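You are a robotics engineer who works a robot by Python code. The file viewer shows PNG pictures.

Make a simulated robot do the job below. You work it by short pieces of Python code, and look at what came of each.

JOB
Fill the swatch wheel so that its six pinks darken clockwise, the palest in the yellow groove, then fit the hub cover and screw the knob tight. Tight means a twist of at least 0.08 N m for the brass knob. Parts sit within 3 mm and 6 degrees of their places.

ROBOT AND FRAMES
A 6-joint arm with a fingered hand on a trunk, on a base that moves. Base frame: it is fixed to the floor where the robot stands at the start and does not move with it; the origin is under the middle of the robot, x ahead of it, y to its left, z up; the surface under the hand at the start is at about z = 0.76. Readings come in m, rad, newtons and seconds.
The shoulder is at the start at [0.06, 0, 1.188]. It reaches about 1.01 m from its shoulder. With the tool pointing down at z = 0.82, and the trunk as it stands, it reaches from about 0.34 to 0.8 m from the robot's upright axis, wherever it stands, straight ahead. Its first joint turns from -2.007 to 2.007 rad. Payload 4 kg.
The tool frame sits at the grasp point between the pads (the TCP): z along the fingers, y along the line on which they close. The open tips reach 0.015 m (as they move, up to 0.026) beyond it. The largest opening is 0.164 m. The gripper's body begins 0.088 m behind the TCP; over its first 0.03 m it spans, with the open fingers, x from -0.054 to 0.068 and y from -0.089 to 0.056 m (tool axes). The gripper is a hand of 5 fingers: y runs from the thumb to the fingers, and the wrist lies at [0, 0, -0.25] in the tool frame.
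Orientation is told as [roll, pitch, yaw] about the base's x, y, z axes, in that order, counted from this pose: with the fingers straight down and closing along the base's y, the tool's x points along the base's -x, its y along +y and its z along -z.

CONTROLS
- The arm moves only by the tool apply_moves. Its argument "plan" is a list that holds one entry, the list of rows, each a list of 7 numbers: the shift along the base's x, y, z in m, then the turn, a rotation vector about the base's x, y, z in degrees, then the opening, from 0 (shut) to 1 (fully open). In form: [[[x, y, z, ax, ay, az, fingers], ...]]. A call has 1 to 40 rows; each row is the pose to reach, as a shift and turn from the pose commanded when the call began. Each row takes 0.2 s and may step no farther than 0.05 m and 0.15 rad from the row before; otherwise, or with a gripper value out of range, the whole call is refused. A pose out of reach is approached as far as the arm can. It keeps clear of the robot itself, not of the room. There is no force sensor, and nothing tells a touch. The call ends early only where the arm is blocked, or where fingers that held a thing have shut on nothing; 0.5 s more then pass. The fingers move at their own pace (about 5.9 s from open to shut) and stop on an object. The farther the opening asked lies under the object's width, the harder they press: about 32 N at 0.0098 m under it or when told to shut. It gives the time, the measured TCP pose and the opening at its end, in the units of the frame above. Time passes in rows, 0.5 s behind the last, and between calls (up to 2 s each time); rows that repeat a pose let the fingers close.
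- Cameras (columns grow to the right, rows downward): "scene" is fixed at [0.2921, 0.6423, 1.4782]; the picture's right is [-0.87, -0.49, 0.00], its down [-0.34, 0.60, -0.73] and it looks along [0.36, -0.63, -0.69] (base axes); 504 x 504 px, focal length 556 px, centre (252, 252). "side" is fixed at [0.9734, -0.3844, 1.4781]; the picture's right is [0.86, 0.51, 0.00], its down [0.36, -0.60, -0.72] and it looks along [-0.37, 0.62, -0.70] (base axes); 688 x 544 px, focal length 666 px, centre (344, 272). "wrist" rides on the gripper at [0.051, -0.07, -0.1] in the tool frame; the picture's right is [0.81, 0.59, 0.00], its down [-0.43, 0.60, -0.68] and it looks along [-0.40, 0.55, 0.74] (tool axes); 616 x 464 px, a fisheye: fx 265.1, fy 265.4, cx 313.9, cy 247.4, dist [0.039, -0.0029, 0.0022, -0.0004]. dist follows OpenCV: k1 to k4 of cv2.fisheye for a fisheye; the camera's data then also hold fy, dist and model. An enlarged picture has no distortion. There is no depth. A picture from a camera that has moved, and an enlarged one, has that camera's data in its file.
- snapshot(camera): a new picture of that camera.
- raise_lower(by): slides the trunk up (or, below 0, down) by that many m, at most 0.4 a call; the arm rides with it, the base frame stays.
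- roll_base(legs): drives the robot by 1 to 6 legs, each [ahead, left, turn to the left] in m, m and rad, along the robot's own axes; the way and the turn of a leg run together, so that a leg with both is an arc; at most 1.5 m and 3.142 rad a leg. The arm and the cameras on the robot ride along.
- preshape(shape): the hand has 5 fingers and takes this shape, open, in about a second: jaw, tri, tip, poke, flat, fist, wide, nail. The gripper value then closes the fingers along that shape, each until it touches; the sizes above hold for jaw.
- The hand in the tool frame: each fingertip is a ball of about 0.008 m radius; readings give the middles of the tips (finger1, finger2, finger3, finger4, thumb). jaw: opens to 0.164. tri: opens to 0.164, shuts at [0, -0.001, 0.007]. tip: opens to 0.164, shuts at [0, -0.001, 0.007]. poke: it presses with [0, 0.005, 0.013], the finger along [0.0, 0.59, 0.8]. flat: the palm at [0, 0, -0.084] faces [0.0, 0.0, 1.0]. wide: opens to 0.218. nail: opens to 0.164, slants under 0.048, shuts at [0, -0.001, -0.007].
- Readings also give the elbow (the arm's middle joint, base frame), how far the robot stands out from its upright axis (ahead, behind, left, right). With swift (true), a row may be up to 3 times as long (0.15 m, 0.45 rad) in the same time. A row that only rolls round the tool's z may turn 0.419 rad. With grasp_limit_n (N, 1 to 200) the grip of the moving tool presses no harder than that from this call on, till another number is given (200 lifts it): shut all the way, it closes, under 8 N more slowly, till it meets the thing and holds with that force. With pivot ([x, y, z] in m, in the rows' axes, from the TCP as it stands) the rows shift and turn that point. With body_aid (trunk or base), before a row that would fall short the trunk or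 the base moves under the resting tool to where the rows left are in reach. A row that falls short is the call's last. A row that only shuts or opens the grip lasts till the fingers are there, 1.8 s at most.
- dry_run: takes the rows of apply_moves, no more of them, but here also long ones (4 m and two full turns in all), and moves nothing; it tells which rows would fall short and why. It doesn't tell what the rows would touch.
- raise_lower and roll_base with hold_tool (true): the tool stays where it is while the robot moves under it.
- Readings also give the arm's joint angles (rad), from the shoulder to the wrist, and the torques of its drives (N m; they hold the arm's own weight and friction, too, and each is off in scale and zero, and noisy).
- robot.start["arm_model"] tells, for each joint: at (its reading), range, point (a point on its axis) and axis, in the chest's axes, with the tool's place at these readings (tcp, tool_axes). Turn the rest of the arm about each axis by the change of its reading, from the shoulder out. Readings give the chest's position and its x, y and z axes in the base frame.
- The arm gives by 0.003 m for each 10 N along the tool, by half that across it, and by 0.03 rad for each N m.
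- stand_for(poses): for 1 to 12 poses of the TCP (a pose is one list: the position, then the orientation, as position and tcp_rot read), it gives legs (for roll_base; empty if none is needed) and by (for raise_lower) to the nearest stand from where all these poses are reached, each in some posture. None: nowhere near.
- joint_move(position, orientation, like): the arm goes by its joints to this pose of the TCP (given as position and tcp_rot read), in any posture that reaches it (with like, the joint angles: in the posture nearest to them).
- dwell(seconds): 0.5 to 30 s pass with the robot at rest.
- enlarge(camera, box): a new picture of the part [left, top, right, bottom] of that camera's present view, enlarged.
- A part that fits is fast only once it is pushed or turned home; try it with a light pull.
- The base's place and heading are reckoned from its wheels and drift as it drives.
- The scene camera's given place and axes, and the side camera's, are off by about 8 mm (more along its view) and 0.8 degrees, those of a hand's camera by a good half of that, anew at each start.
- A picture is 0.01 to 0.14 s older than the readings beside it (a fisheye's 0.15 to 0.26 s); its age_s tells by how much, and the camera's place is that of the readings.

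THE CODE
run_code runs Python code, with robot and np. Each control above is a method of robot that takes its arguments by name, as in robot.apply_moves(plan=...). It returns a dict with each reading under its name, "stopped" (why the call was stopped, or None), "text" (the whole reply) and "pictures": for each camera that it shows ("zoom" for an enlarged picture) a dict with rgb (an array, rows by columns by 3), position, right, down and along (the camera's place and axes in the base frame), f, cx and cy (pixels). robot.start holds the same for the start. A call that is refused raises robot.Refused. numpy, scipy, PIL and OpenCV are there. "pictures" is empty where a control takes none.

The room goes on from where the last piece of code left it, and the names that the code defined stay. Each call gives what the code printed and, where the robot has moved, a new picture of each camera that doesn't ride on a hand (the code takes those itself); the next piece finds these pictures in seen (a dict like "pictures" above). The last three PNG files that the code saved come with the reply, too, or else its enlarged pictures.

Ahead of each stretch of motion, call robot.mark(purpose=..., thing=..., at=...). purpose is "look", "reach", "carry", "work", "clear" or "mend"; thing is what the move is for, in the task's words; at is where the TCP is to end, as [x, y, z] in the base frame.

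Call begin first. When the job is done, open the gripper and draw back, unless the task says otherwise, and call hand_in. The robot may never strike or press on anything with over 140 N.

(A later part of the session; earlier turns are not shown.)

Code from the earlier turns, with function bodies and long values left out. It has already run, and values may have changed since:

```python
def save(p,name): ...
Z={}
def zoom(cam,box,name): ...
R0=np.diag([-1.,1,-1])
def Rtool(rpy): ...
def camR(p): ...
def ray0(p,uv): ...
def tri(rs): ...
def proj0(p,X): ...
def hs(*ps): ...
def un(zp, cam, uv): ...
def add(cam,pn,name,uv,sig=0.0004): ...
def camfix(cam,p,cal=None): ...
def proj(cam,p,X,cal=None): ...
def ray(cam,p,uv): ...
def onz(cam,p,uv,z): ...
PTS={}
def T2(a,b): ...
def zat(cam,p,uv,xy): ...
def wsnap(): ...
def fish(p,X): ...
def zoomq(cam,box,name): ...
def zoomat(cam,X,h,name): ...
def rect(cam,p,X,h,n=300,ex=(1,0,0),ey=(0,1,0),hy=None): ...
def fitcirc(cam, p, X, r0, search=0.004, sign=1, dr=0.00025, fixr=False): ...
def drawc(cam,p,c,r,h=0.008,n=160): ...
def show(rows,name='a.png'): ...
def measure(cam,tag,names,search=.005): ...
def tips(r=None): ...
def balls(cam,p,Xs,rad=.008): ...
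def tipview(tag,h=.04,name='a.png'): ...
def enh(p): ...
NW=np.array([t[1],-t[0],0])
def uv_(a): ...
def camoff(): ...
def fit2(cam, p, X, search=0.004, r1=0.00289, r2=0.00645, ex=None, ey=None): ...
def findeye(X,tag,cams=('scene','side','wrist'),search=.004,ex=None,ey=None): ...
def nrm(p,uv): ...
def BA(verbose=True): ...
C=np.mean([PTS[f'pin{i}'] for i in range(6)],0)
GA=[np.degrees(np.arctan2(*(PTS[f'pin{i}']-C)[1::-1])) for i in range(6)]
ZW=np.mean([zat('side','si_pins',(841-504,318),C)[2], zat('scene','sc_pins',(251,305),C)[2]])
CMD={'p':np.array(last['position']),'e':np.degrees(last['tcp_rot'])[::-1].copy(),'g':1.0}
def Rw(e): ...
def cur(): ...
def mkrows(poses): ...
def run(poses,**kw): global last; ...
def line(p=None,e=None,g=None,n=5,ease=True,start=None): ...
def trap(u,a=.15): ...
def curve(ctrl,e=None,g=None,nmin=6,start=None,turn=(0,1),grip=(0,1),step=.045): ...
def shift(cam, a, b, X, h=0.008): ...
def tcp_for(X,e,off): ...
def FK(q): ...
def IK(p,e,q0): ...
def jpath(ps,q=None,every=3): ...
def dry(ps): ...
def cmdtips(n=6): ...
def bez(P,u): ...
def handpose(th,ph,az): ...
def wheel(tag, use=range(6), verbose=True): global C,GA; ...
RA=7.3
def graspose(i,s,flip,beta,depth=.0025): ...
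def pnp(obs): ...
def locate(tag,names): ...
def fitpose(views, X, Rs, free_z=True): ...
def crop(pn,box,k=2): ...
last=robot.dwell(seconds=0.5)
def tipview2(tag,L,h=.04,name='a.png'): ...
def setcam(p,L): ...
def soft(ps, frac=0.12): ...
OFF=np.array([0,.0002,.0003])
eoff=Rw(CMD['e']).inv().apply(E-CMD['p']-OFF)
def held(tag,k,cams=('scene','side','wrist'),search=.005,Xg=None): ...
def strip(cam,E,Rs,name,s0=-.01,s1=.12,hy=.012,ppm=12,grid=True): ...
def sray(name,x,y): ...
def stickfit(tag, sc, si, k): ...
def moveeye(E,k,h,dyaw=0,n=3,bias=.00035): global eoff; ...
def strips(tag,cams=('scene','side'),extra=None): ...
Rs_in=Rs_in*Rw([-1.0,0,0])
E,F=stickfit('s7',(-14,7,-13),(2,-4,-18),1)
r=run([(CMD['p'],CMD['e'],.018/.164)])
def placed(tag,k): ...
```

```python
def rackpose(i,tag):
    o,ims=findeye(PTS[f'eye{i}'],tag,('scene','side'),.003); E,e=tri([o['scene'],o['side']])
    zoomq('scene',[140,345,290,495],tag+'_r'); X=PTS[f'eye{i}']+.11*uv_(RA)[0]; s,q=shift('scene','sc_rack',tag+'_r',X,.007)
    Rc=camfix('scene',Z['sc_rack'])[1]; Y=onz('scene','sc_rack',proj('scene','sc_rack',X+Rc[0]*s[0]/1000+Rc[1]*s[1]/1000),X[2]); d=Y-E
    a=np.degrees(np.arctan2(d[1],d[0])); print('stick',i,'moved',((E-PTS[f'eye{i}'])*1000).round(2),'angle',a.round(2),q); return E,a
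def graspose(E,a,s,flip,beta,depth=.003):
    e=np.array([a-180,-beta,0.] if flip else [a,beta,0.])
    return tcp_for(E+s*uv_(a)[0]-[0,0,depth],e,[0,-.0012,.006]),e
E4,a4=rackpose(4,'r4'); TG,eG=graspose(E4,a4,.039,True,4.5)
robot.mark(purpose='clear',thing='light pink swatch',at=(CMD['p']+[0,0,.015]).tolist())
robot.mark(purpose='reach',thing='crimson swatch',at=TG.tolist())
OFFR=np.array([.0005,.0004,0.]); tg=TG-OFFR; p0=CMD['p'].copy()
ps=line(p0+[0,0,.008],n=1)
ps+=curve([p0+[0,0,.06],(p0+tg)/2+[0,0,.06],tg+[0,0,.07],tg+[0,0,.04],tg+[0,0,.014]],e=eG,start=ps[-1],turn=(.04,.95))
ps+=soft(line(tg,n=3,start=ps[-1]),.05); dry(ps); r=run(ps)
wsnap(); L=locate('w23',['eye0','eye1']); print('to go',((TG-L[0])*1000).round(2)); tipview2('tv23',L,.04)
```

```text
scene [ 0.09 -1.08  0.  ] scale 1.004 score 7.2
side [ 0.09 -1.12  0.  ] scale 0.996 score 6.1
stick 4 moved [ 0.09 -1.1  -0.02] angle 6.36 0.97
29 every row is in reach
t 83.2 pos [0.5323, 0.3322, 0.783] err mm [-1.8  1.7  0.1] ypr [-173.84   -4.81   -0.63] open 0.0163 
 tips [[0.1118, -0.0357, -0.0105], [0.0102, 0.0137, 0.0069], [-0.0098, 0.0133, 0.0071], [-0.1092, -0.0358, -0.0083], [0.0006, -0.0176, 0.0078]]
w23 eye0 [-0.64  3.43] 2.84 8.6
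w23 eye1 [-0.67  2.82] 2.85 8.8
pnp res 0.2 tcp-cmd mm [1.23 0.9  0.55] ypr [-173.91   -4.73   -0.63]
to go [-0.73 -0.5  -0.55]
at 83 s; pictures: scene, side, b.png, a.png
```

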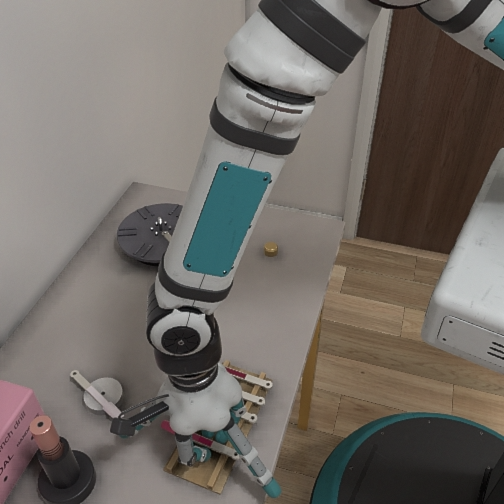

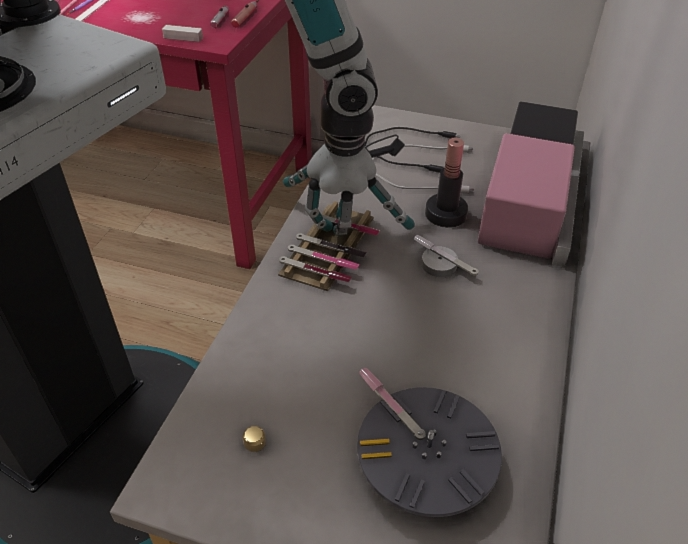

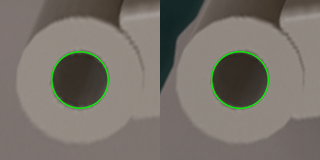

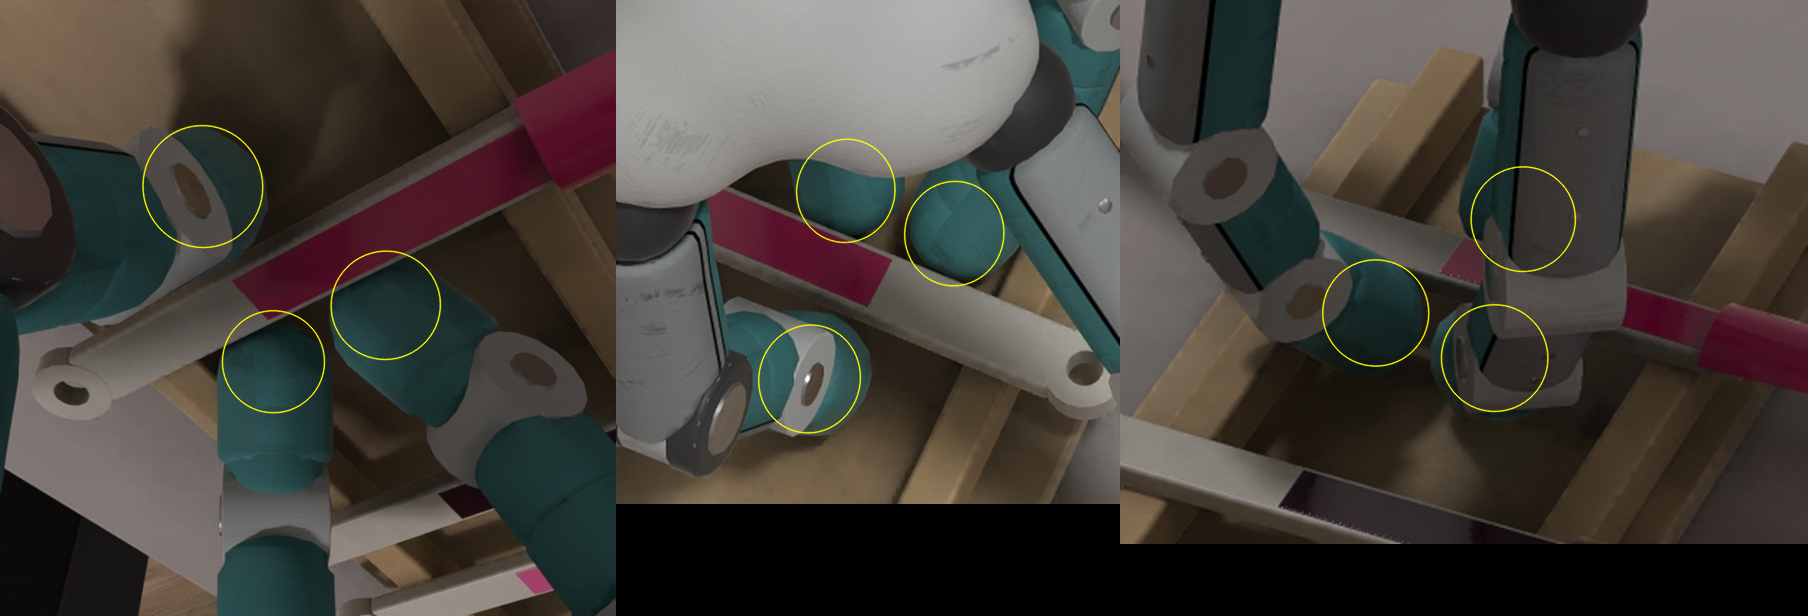

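```python
wheel('wh2',[0,2,3,4,5])
def grab(dz=0):
    p=CMD['p']+[0,0,dz]
    return run(([(p,CMD['e'],CMD['g'])] if dz else [])+[(p,CMD['e'],0)],grasp_limit_n=3)
def wallgap(ps):
    T_=np.array([[.112,-.036,-.01],[-.112,-.036,-.01],[.066,-.09,-.12]])@R0
    return .158-max(((p+Rw(e).apply(T_)-C)@NW).max()+.0093 for p,e,g in ps)
def carry(E,a,k,flip,gamma,name,mid=None,h=.0095):
    global eoff,Rs_in
    eoff=Rw(CMD['e']).inv().apply(E-CMD['p']-OFF); Rs_in=Rw(CMD['e']).inv()*Rw([a,0,0])
    y=GA[k]-(180 if flip else 0); y=(y+260)%360-260; eP=np.array([y,gamma if flip else -gamma,0])
    tg=PTS[f'pin{k}']+[0,0,h]-Rw(eP).apply(eoff)-OFF
    robot.mark(purpose='carry',thing=name,at=(tg-[0,0,.009]).tolist())
    p0=CMD['p'].copy(); dd=(tg-p0)*[1,1,0]
    ps=line(p0+[0,0,.012],n=2,ease=False)
    ps+=curve([p0+[0,0,.06],p0+.4*dd+[0,0,.065],tg-.12*dd+[0,0,.025],tg+[0,0,.02],tg],e=eP,start=ps[-1],turn=(0.02,.95)); ps=soft(ps)
    print('wall gap',wallgap(ps).round(4)); assert wallgap(ps)>.005; dry(ps); return run(ps)
r=grab(-.0004); wsnap(); o,ims=findeye(E4,'g4',('scene',),.003)
r=carry(o['scene_c'],a4-.5,3,True,4,'crimson swatch')
strips('s8')
```

```text
wheel moved mm [-0.27  0.09] deg -0.04 n 36 res 3e-05
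t 84.4 pos [0.5322, 0.3321, 0.783] err mm [-1.9  1.6  0.5] ypr [-173.84   -4.81   -0.63] open 0.0083 
 tips [[0.1074, -0.0347, -0.0065], [0.0076, 0.0115, 0.0073], [-0.007, 0.0105, 0.0069], [-0.1073, -0.0354, -0.0048], [-0.0003, -0.0133, 0.0063]]
scene [-0.04  0.56  0.  ] scale 1.026 score 4.4
wall gap 0.0086
24 every row is in reach
t 89.5 pos [0.8916, 0.0477, 0.8239] err mm [-2.4 -0.4  0. ] ypr [-144.44    3.9    -0.57] open 0.0089 
 tips [[0.1024, -0.033, -0.0017], [0.0076, 0.0115, 0.0073], [-0.0073, 0.011, 0.0063], [-0.1025, -0.0335, -0.0023], [0.0003, -0.0125, 0.0068]]
at 90 s; pictures: scene, side, a.png
```

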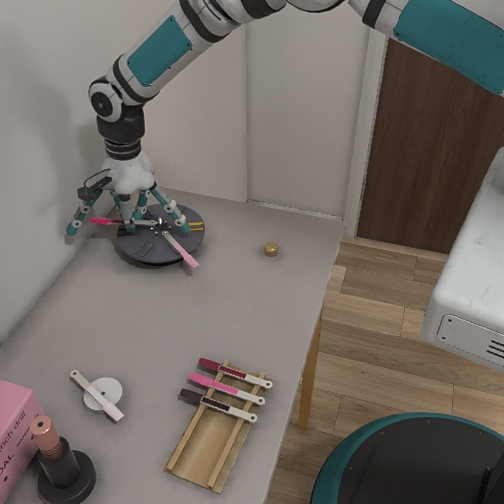

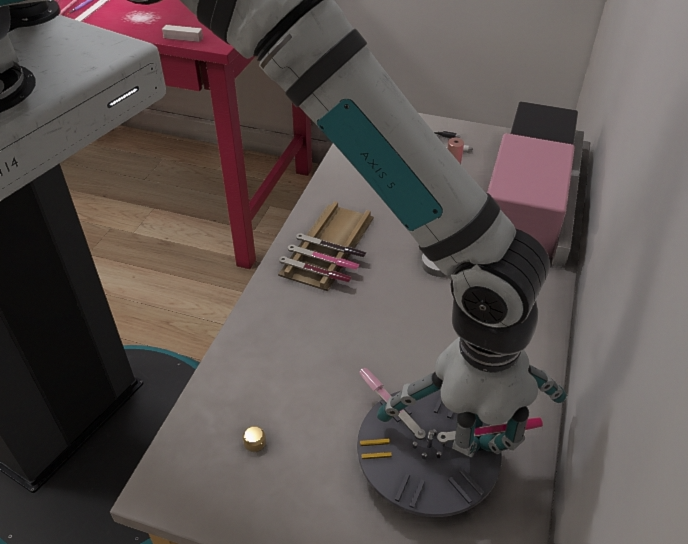

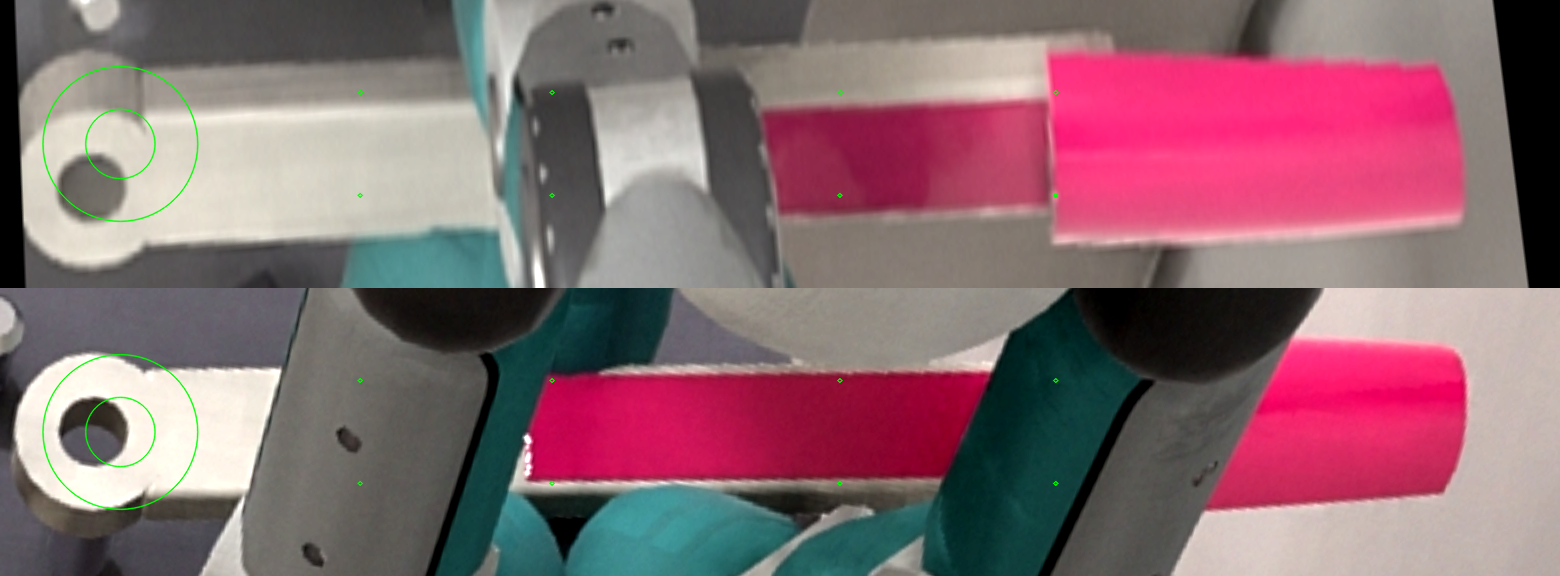

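```python
E_,F=stickfit('s8',(-28,-45,-9),(-27,1,7),3)
def eyefit(tag,k,Xg):
    Rs=Rw(CMD['e'])*Rs_in; o,ims=findeye(Xg,tag,('scene','side'),.003,Rs.apply([1.,0,0]),Rs.apply([0,1.,0]))
    E,e=tri([o['scene'],o['side']]); print('eye-pin mm',((E-PTS[f'pin{k}'])*1000).round(2),'gap',round(e[0]*1000,2)); return E
def setdir(E,F):
    global Rs_in
    d=F-E; y=np.degrees(np.arctan2(d[1],d[0])); Rs_in=Rw(CMD['e']).inv()*Rw([y,-np.degrees(np.arcsin(d[2]/np.linalg.norm(d))),0]); return y
E=eyefit('e8',3,E_); y=setdir(E_,F)
r=run(moveeye(E,3,.0052,GA[3]-y)); E=eyefit('e9',3,CMD['p']+OFF+Rw(CMD['e']).apply(eoff)); strips('s9')
```

```text
eye-pin [-1.52 -2.5  11.24] gaps 0.01 0.02 yaw err 0.47 pitch 7.5
scene [-0.1  -0.02 -0.01] scale 1.001 score 5.6
side [ 0.02 -0.04 -0.  ] scale 1.001 score 7.2
eye-pin mm [-1.55 -2.54 11.19] gap 0.05
Traceback (most recent call last):
  File "code70", line 9, in <module>
    r=run(moveeye(E,3,.0052,GA[3]-y)); E=eyefit('e9',3,CMD['p']+OFF+Rw(CMD['e']).apply(eoff)); strips('s9')
  File "code25", line 13, in run
    r=robot.apply_moves(plan=[mkrows(ch)],**kw); last=r
Refused: row 1 steps farther than a row can; nothing moved
at 90 s; pictures: scene, side, 388_zoom.png, 389_zoom.png
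```

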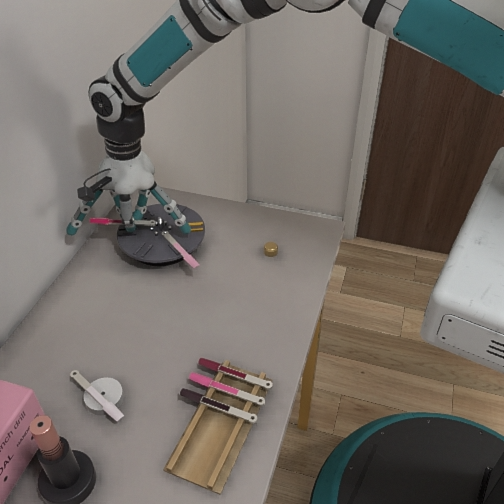

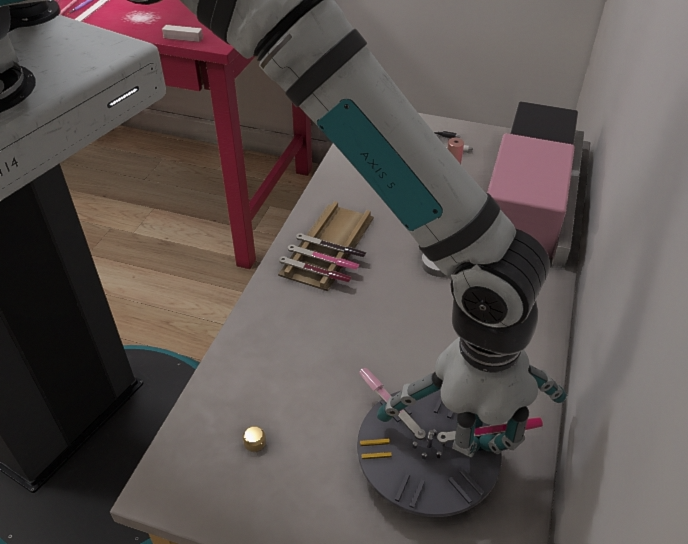

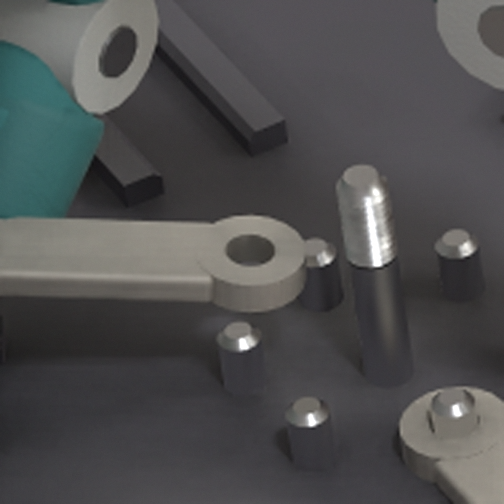

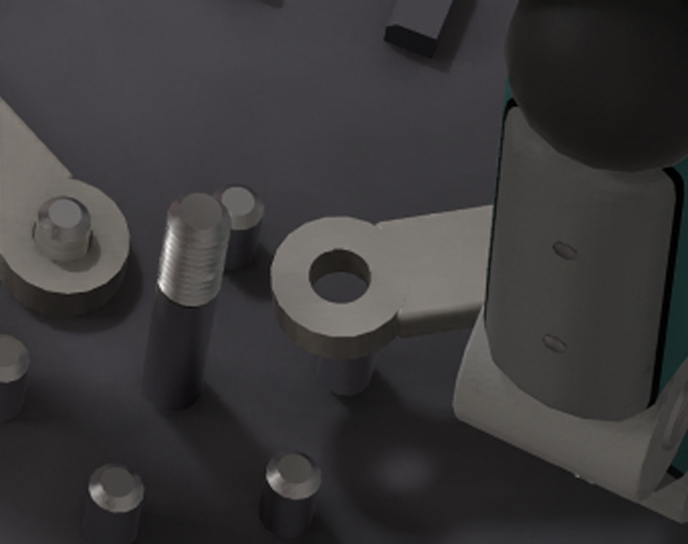

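```python
wrap=lambda a:(a+180)%360-180
def pred(): return CMD['p']+OFF+Rw(CMD['e']).apply(eoff)
ps=moveeye(E,3,.0052,wrap(GA[3]-y)+.3); print(wallgap(ps))
r=run(ps); E=eyefit('e9',3,pred()); strips('s9')
```

```text
0.006674425023870778
t 90.4 pos [0.894, 0.0515, 0.8174] err mm [-1.3  1.1 -0.5] ypr [-144.5     3.84   -0.63] open 0.0089 
 tips [[0.1024, -0.033, -0.0017], [0.0076, 0.0115, 0.0073], [-0.0073, 0.011, 0.0063], [-0.1025, -0.0335, -0.0023], [0.0003, -0.0125, 0.0068]]
scene [ 0.6  -0.11  0.06] scale 1.003 score 6.0
side [0.56 0.14 0.07] scale 1.004 score 7.2
eye-pin mm [ 0.25 -0.17  5.39] gap 0.05
at 90 s; pictures: scene, side, a.png
```

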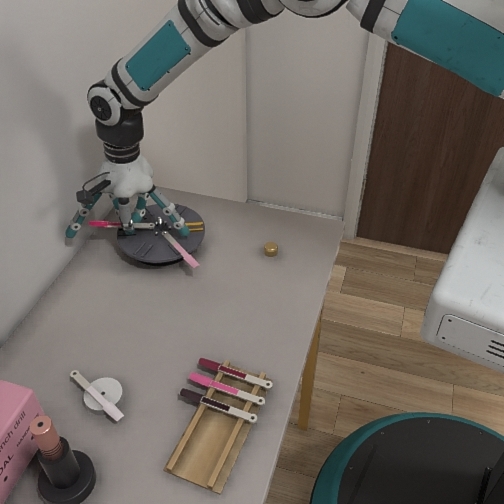

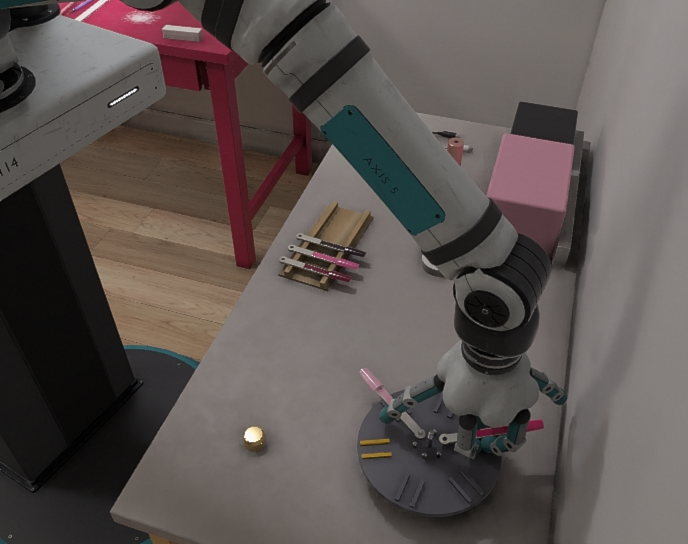

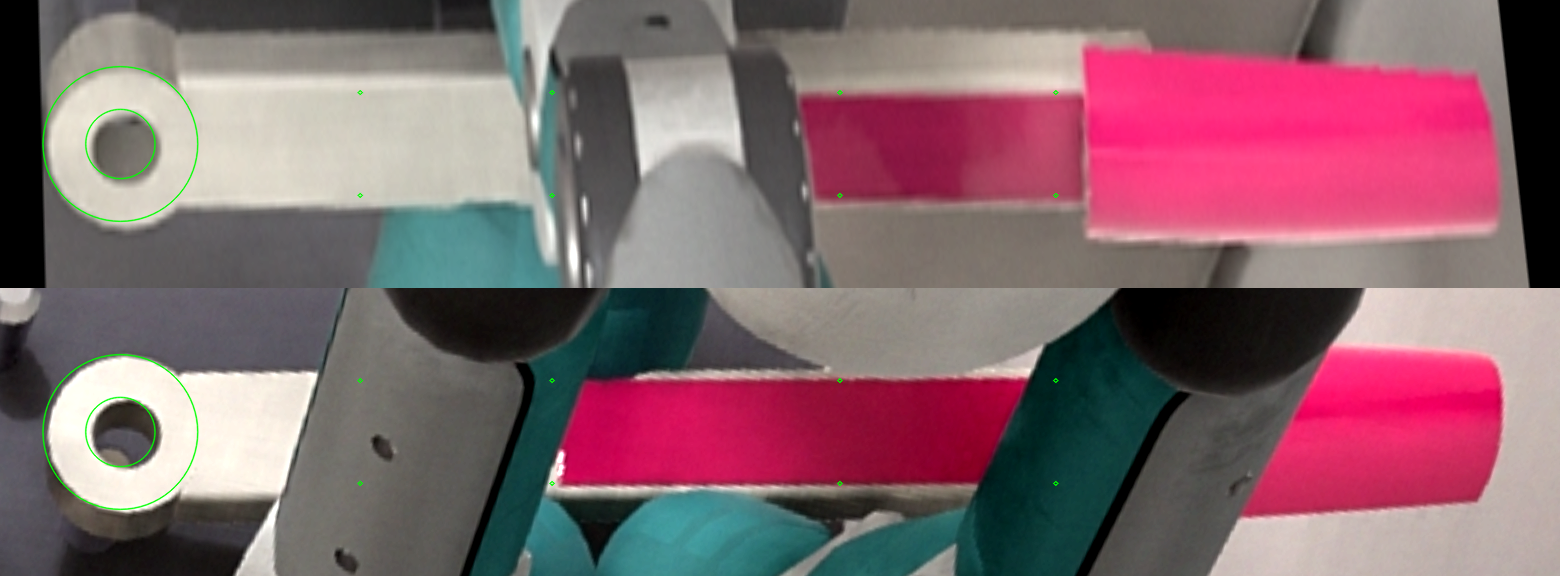

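```python
r=run(moveeye(E,3,.0014,bias=.0002)); E=eyefit('e10',3,pred()); show([[Z['e10_scene'],Z['e10_side']]])
```

```text
t 91.4 pos [0.8946, 0.0509, 0.8153] err mm [-0.3  0.5  1.4] ypr [-144.96    3.9    -0.34] open 0.0095 
 tips [[0.1024, -0.033, -0.0017], [0.0076, 0.0115, 0.0073], [-0.0072, 0.0106, 0.0066], [-0.1025, -0.0335, -0.0023], [0.0003, -0.0125, 0.0068]]
scene [ 1.67 -1.64  0.05] scale 1.014 score 5.8
side [-0.27  1.47  0.08] scale 1.0 score 6.9
eye-pin mm [-0.15  0.07  3.47] gap 0.05
at 91 s; pictures: scene, side, a.png
```

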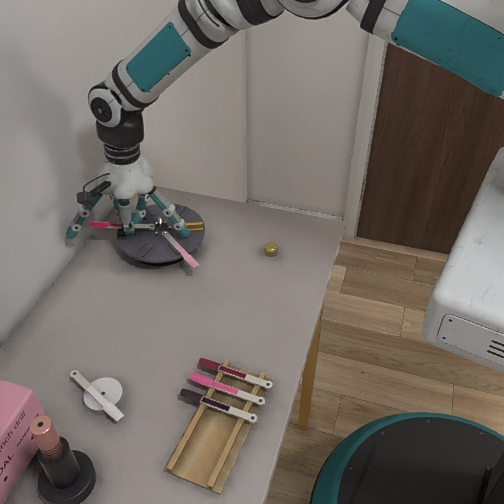

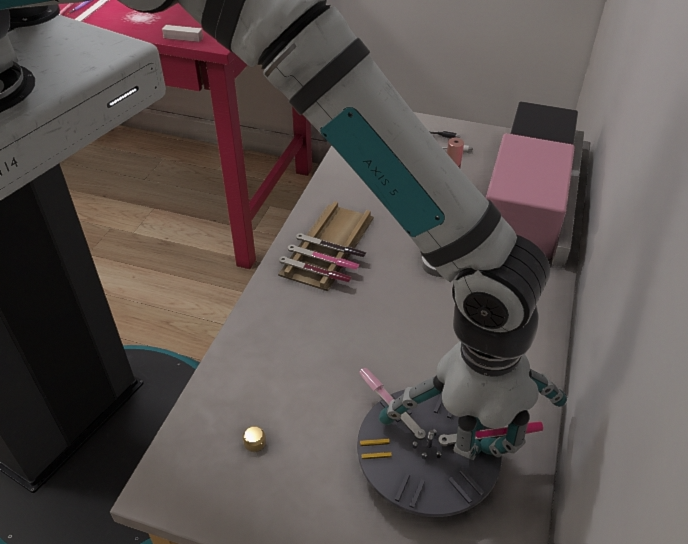

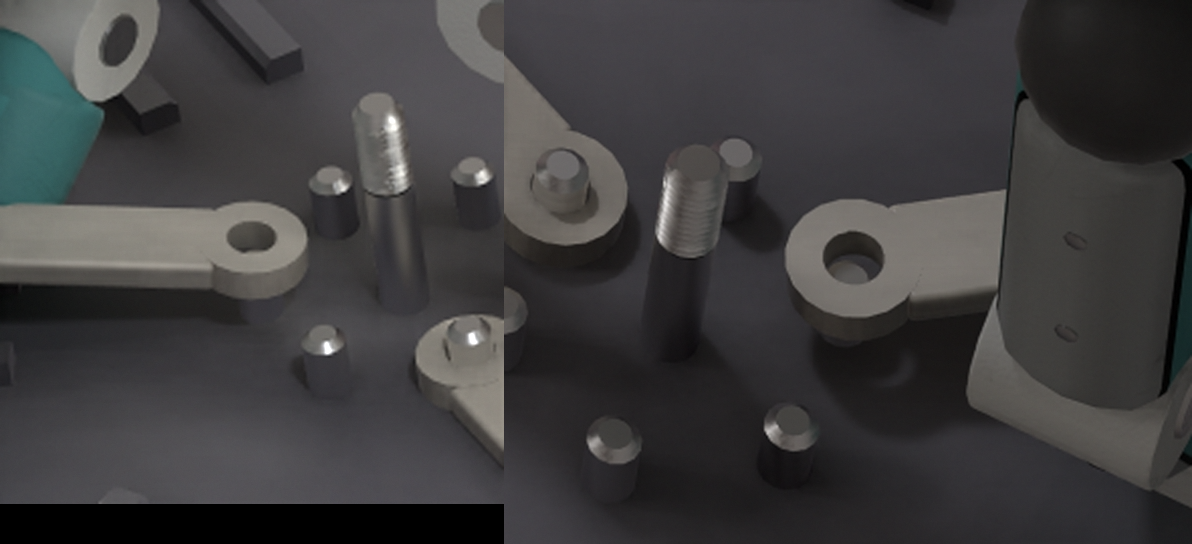

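```python
print(last['joint torques'])
ZW=.7975
r=run([(CMD['p'],CMD['e'],.018/.164)]); placed('p3',3)
```

```text
[-0.7, -16.96, -0.62, -7.59, 0.17, -0.04, 0.15]
t 92.8 pos [0.8946, 0.0519, 0.8145] err mm [-0.3  1.5  0.6] ypr [-144.9     3.95   -0.46] open 0.018 
 tips [[0.1024, -0.033, -0.0017], [0.01, 0.0125, 0.0071], [-0.0121, 0.0163, 0.0072], [-0.1025, -0.0335, -0.0023], [0.0005, -0.0174, 0.007]]
at 93 s; pictures: scene, side, a.png
```

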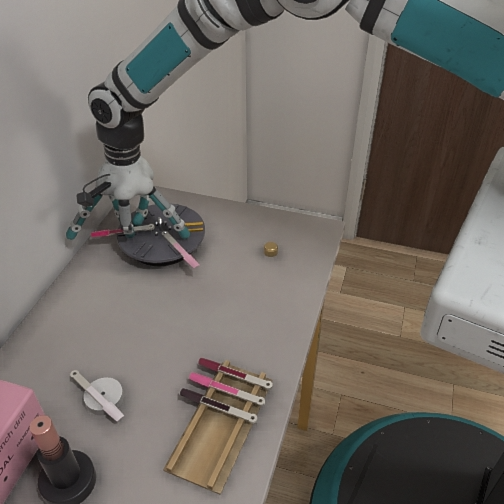

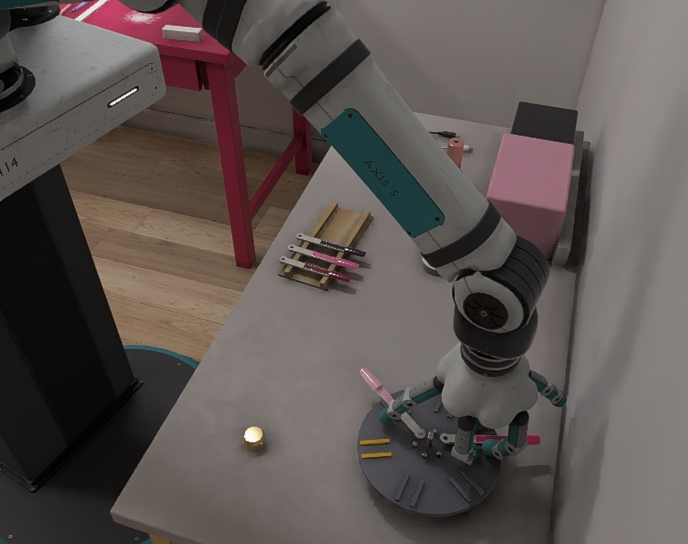

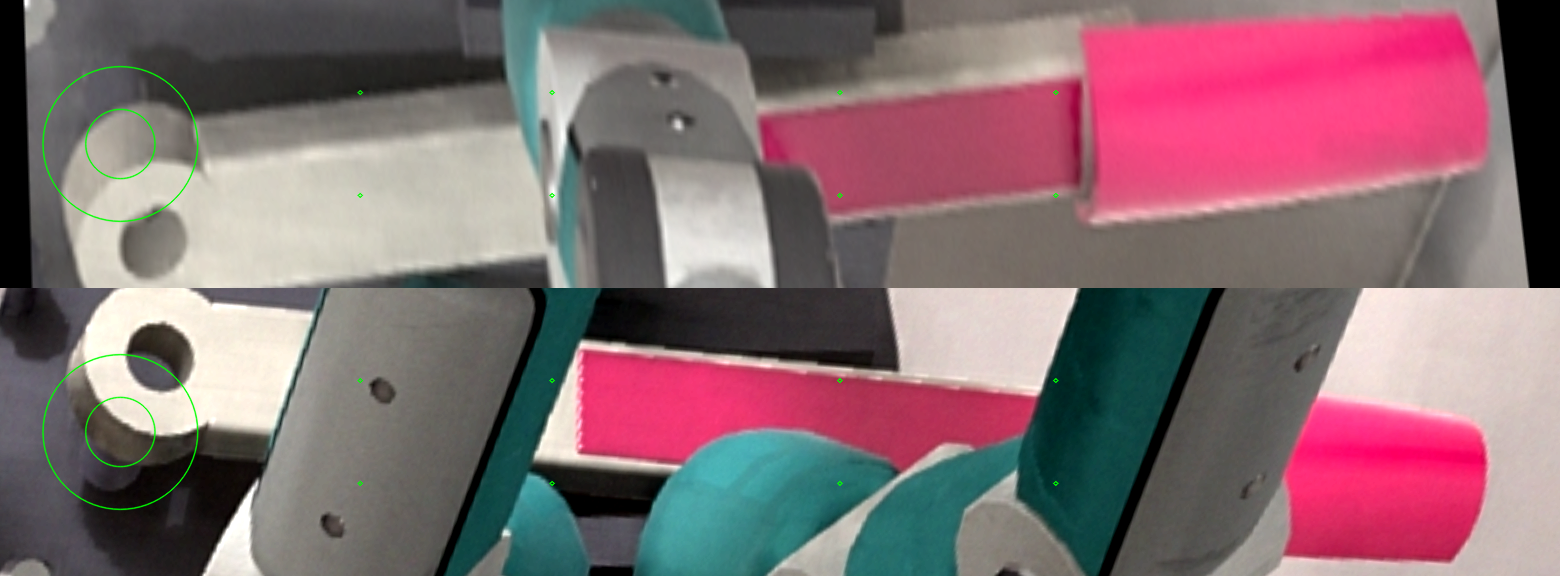

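```python
E,F=stickfit('p3',(33,-98,8),(40,74,-16),3)
u,v=uv_(GA[3]); d=E-PTS['pin3']; print('along',d@u,'side',d@v,'F side',(F-PTS['pin3'])@v,F[2])
print(last['joint torques'],tips())
tipview('tv24',.035)
```

```text
eye-pin [0.37 2.   3.84] gaps 0.04 0.31 yaw err -1.55 pitch -6.4
along 0.0014576714082464538 side 0.0014142465942767253 F side -0.0007493839492026161 0.8009288466692234
[0.44, -18.1, -0.61, -7.37, 0.13, 0.13, 0.12] [[0.9591 0.1375 0.8235]
 [0.9103 0.0477 0.808 ]
 [0.8945 0.032  0.8064]
 [0.7915 0.0204 0.81  ]
 [0.8854 0.0667 0.8077]]
at 93 s; pictures: a.png
```

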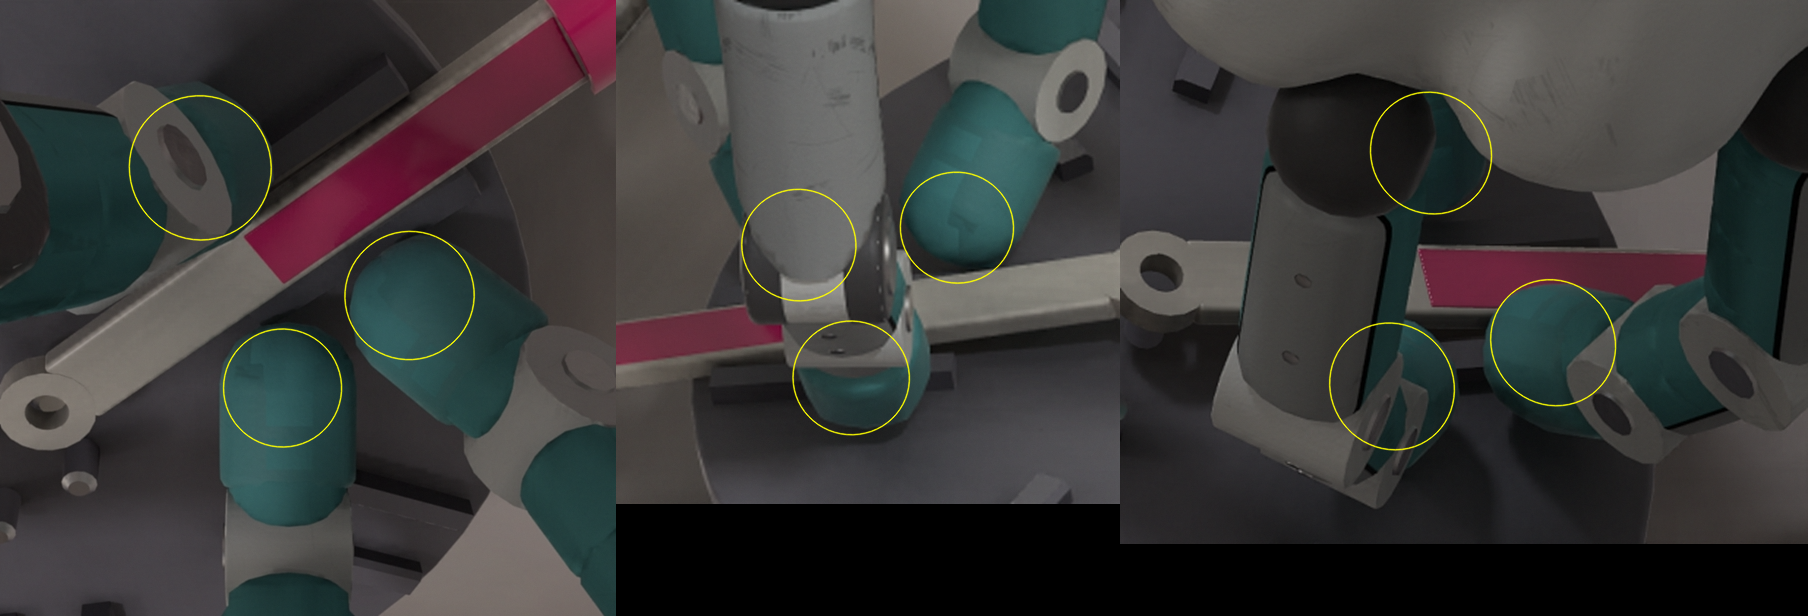

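```python
p=CMD['p']+[0,0,.003]-.0005*u
robot.mark(purpose='mend',thing='crimson swatch',at=p.tolist())
r=run([(p,CMD['e'],CMD['g']),(p,CMD['e'],.004/.164)]); print(r['joint torques']); placed('p3b',3)
```

```text
t 94.1 pos [0.894, 0.0512, 0.8184] err mm [-0.5  1.1  1.5] ypr [-144.9     3.95   -0.57] open 0.0032 
 tips [[0.1128, -0.0359, -0.0111], [0.0077, 0.0072, 0.0077], [-0.0067, 0.0086, 0.0068], [-0.1118, -0.0356, -0.0099], [-0.0006, -0.0087, 0.0067]]
[0.13, -18.9, -0.73, -8.19, 0.07, 0.14, 0.16]
at 94 s; pictures: scene, side, a.png
```

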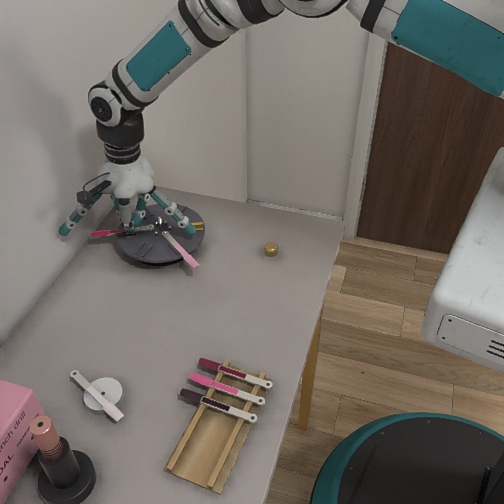

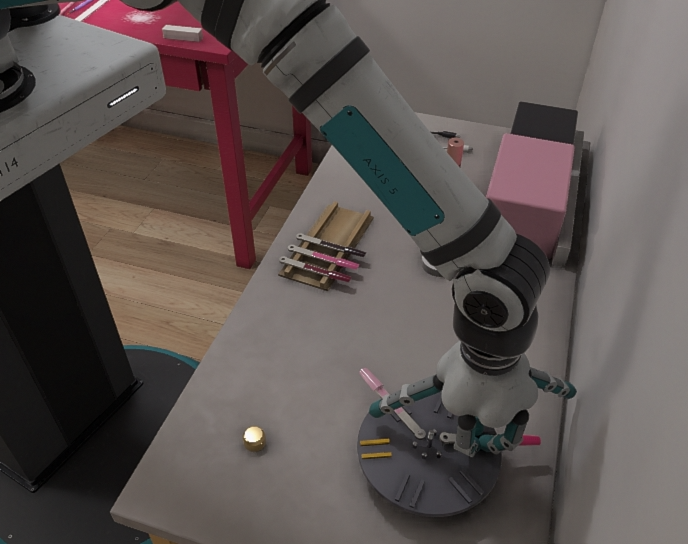

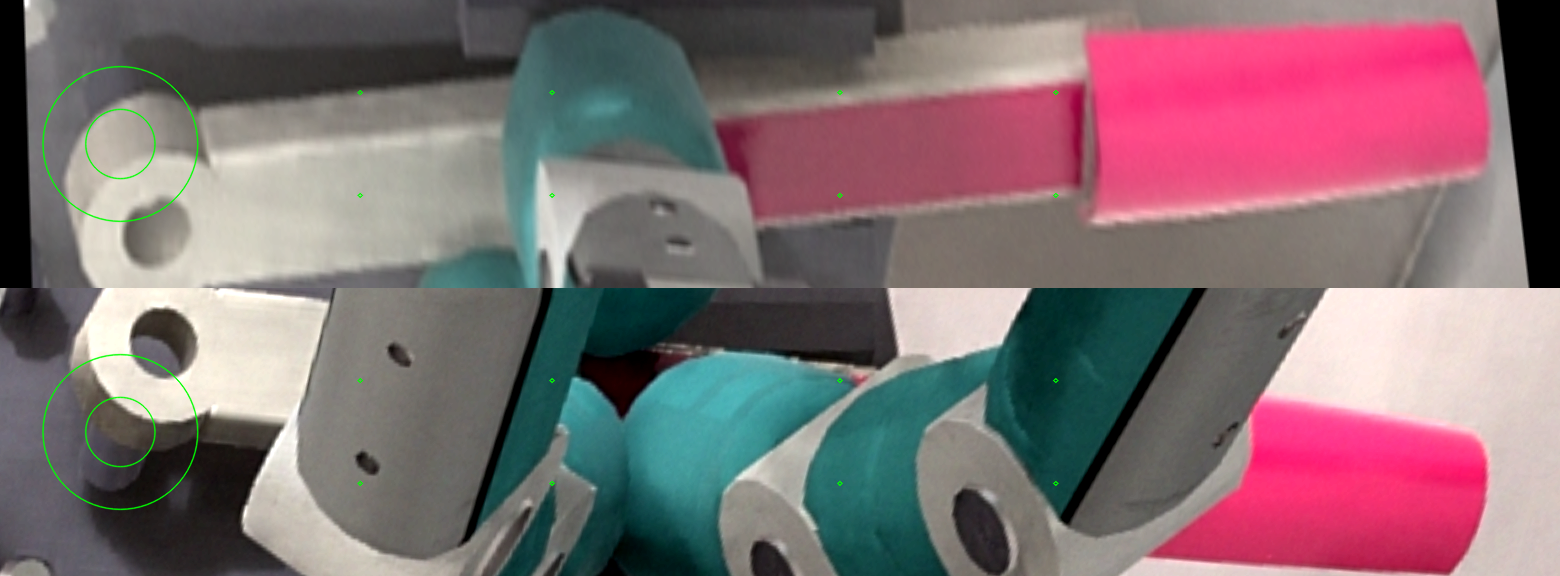

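```python
E,F=stickfit('p3b',(37,-89,6),(43,88,-17),3); d=E-PTS['pin3']; print('along',d@u,'side',d@v)
e1=CMD['e']+[0,-3,0]; p1=CMD['p']+[0,0,-.0018]-.0008*v
p2=p1-(d@u-.0003)*u-(d@v)*v
ps=line(p1,e1,n=2); ps+=soft(line(p2,n=3,start=ps[-1]),.05); print(wallgap(ps))
r=run(ps); print(r['joint torques']); placed('p3c',3)
```

```text
eye-pin [-0.03  2.98  4.06] gaps 0.0 0.27 yaw err -2.36 pitch -6.5
along 0.0017016785440956675 side 0.002441511222005203
0.006502334661280307
t 96.0 pos [0.8946, 0.0468, 0.816] err mm [-0.7  0.1  0.9] ypr [-144.96    1.03   -0.29] open 0.0039 
 tips [[0.1128, -0.0359, -0.0111], [0.0077, 0.0072, 0.0077], [-0.0073, 0.0075, 0.006], [-0.1136, -0.0366, -0.011], [0.0008, -0.0098, 0.0071]]
[0.23, -19.43, -0.64, -8.24, 0.04, 0.05, 0.12]
at 96 s; pictures: scene, side, a.png
```

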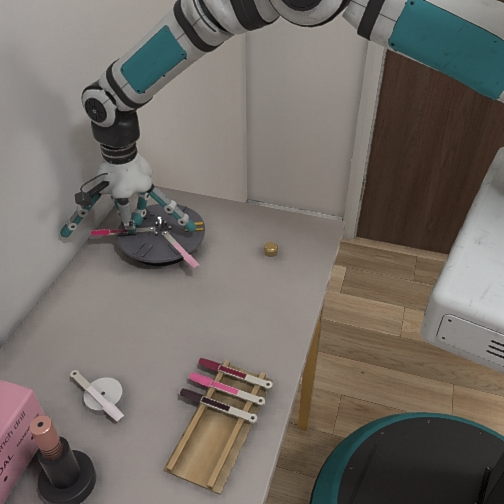

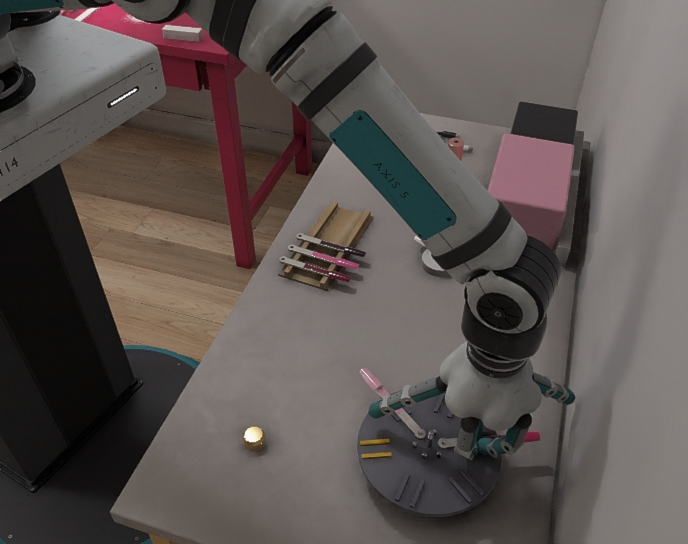

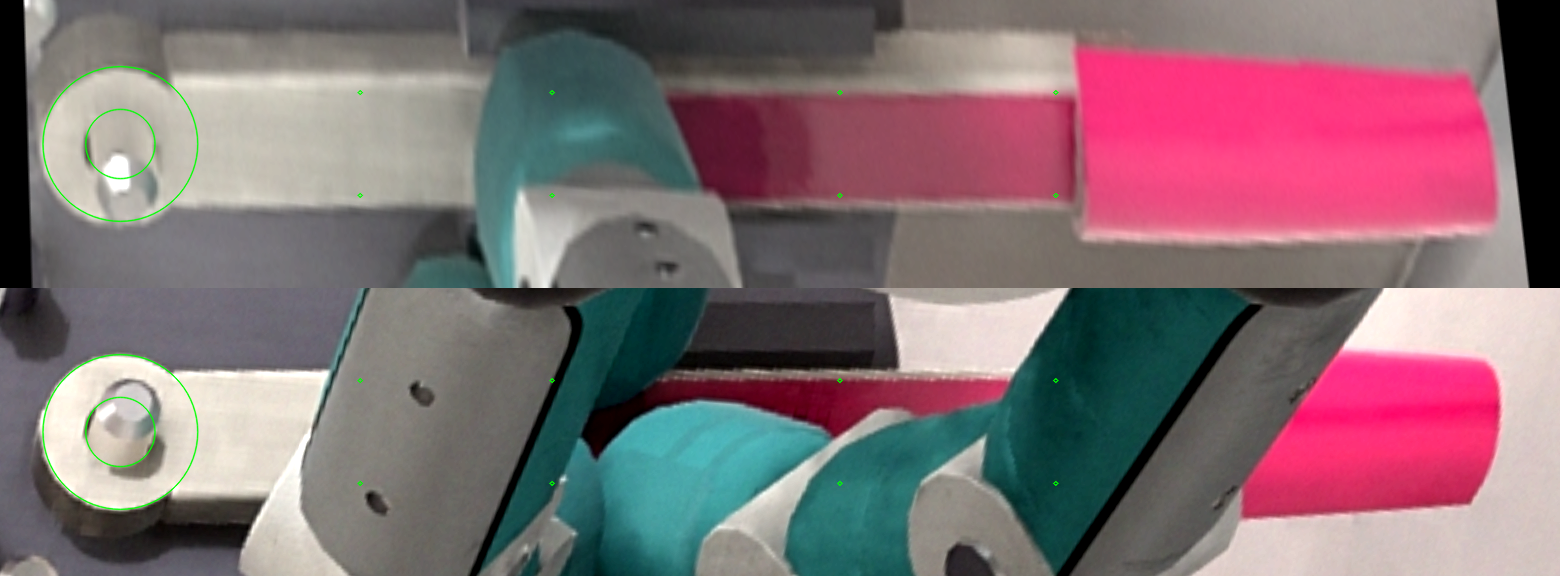

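```python
def graspose(E,a,s,flip,beta,depth=.0024):
    e=np.array([a-180,-beta,0.] if flip else [a,beta,0.])
    return tcp_for(E+s*uv_(a)[0]-[0,0,depth],e,[0,-.0017,.006]),e
def reach(TG,eG,off,name,g=.017/.164,hgt=.06):
    robot.mark(purpose='reach',thing=name,at=TG.tolist())
    tg=TG-off; p0=CMD['p'].copy()
    ps=line(p0+[0,0,.008],n=1)
    ps+=curve([p0+[-.02,0,hgt],(p0+tg)/2+[-.03,0,hgt],tg+[0,0,hgt+.01],tg+[0,0,.04],tg+[0,0,.014]],e=eG,g=g,start=ps[-1],turn=(.12,.95),grip=(.05,.3))
    ps+=soft(line(tg,n=4,start=ps[-1]),.05); print('wall gap',wallgap(ps).round(4)); assert wallgap(ps)>.005; dry(ps); return run(ps)
E1,a1=rackpose(1,'r1'); TG,eG=graspose(E1,a1,.0495,True,5)
r=reach(TG,eG,np.array([.001,.0008,.0003]),'bright pink swatch')
wsnap(); tipview('tv25',.05)
for i in(0,1,2): o,ims=findeye(PTS[f'eye{i}'],f'n{i}',('scene','side','wrist'),.006)
```

```text
scene [-0.    0.04  0.  ] scale 1.006 score 7.5
side [-0.06  0.07  0.  ] scale 0.996 score 6.5
stick 1 moved [-0.02  0.05  0.04] angle 7.31 0.99
wall gap 0.0069
25 every row is in reach
t 101.3 pos [0.5543, 0.2444, 0.7833] err mm [-1.   0.8 -0. ] ypr [-172.69   -4.93   -0.4 ] open 0.0165 
 tips [[0.1128, -0.0359, -0.0111], [0.0103, 0.0128, 0.0069], [-0.0103, 0.0127, 0.0072], [-0.1136, -0.0366, -0.011], [0.0006, -0.0172, 0.0071]]
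scene [ 5.23 -0.2   0.  ] scale 1.007 score 1.0
side [ 0.08 -1.54  0.  ] scale 0.999 score 6.3
wrist [-2.1  -1.85  0.  ] scale 0.997 score 6.7
scene [0.01 0.03 0.  ] scale 1.006 score 6.0
side [-1.6  -0.08  0.  ] scale 1.052 score 1.2
wrist [-2.28 -0.37  0.  ] scale 0.987 score 4.9
scene [-0.13  1.39  0.  ] scale 1.007 score 7.8
side [-0.13  1.4   0.  ] scale 0.995 score 3.2
wrist [5.83 0.43 0.  ] scale 1.024 score 0.7
at 101 s; pictures: scene, side, a.png
```

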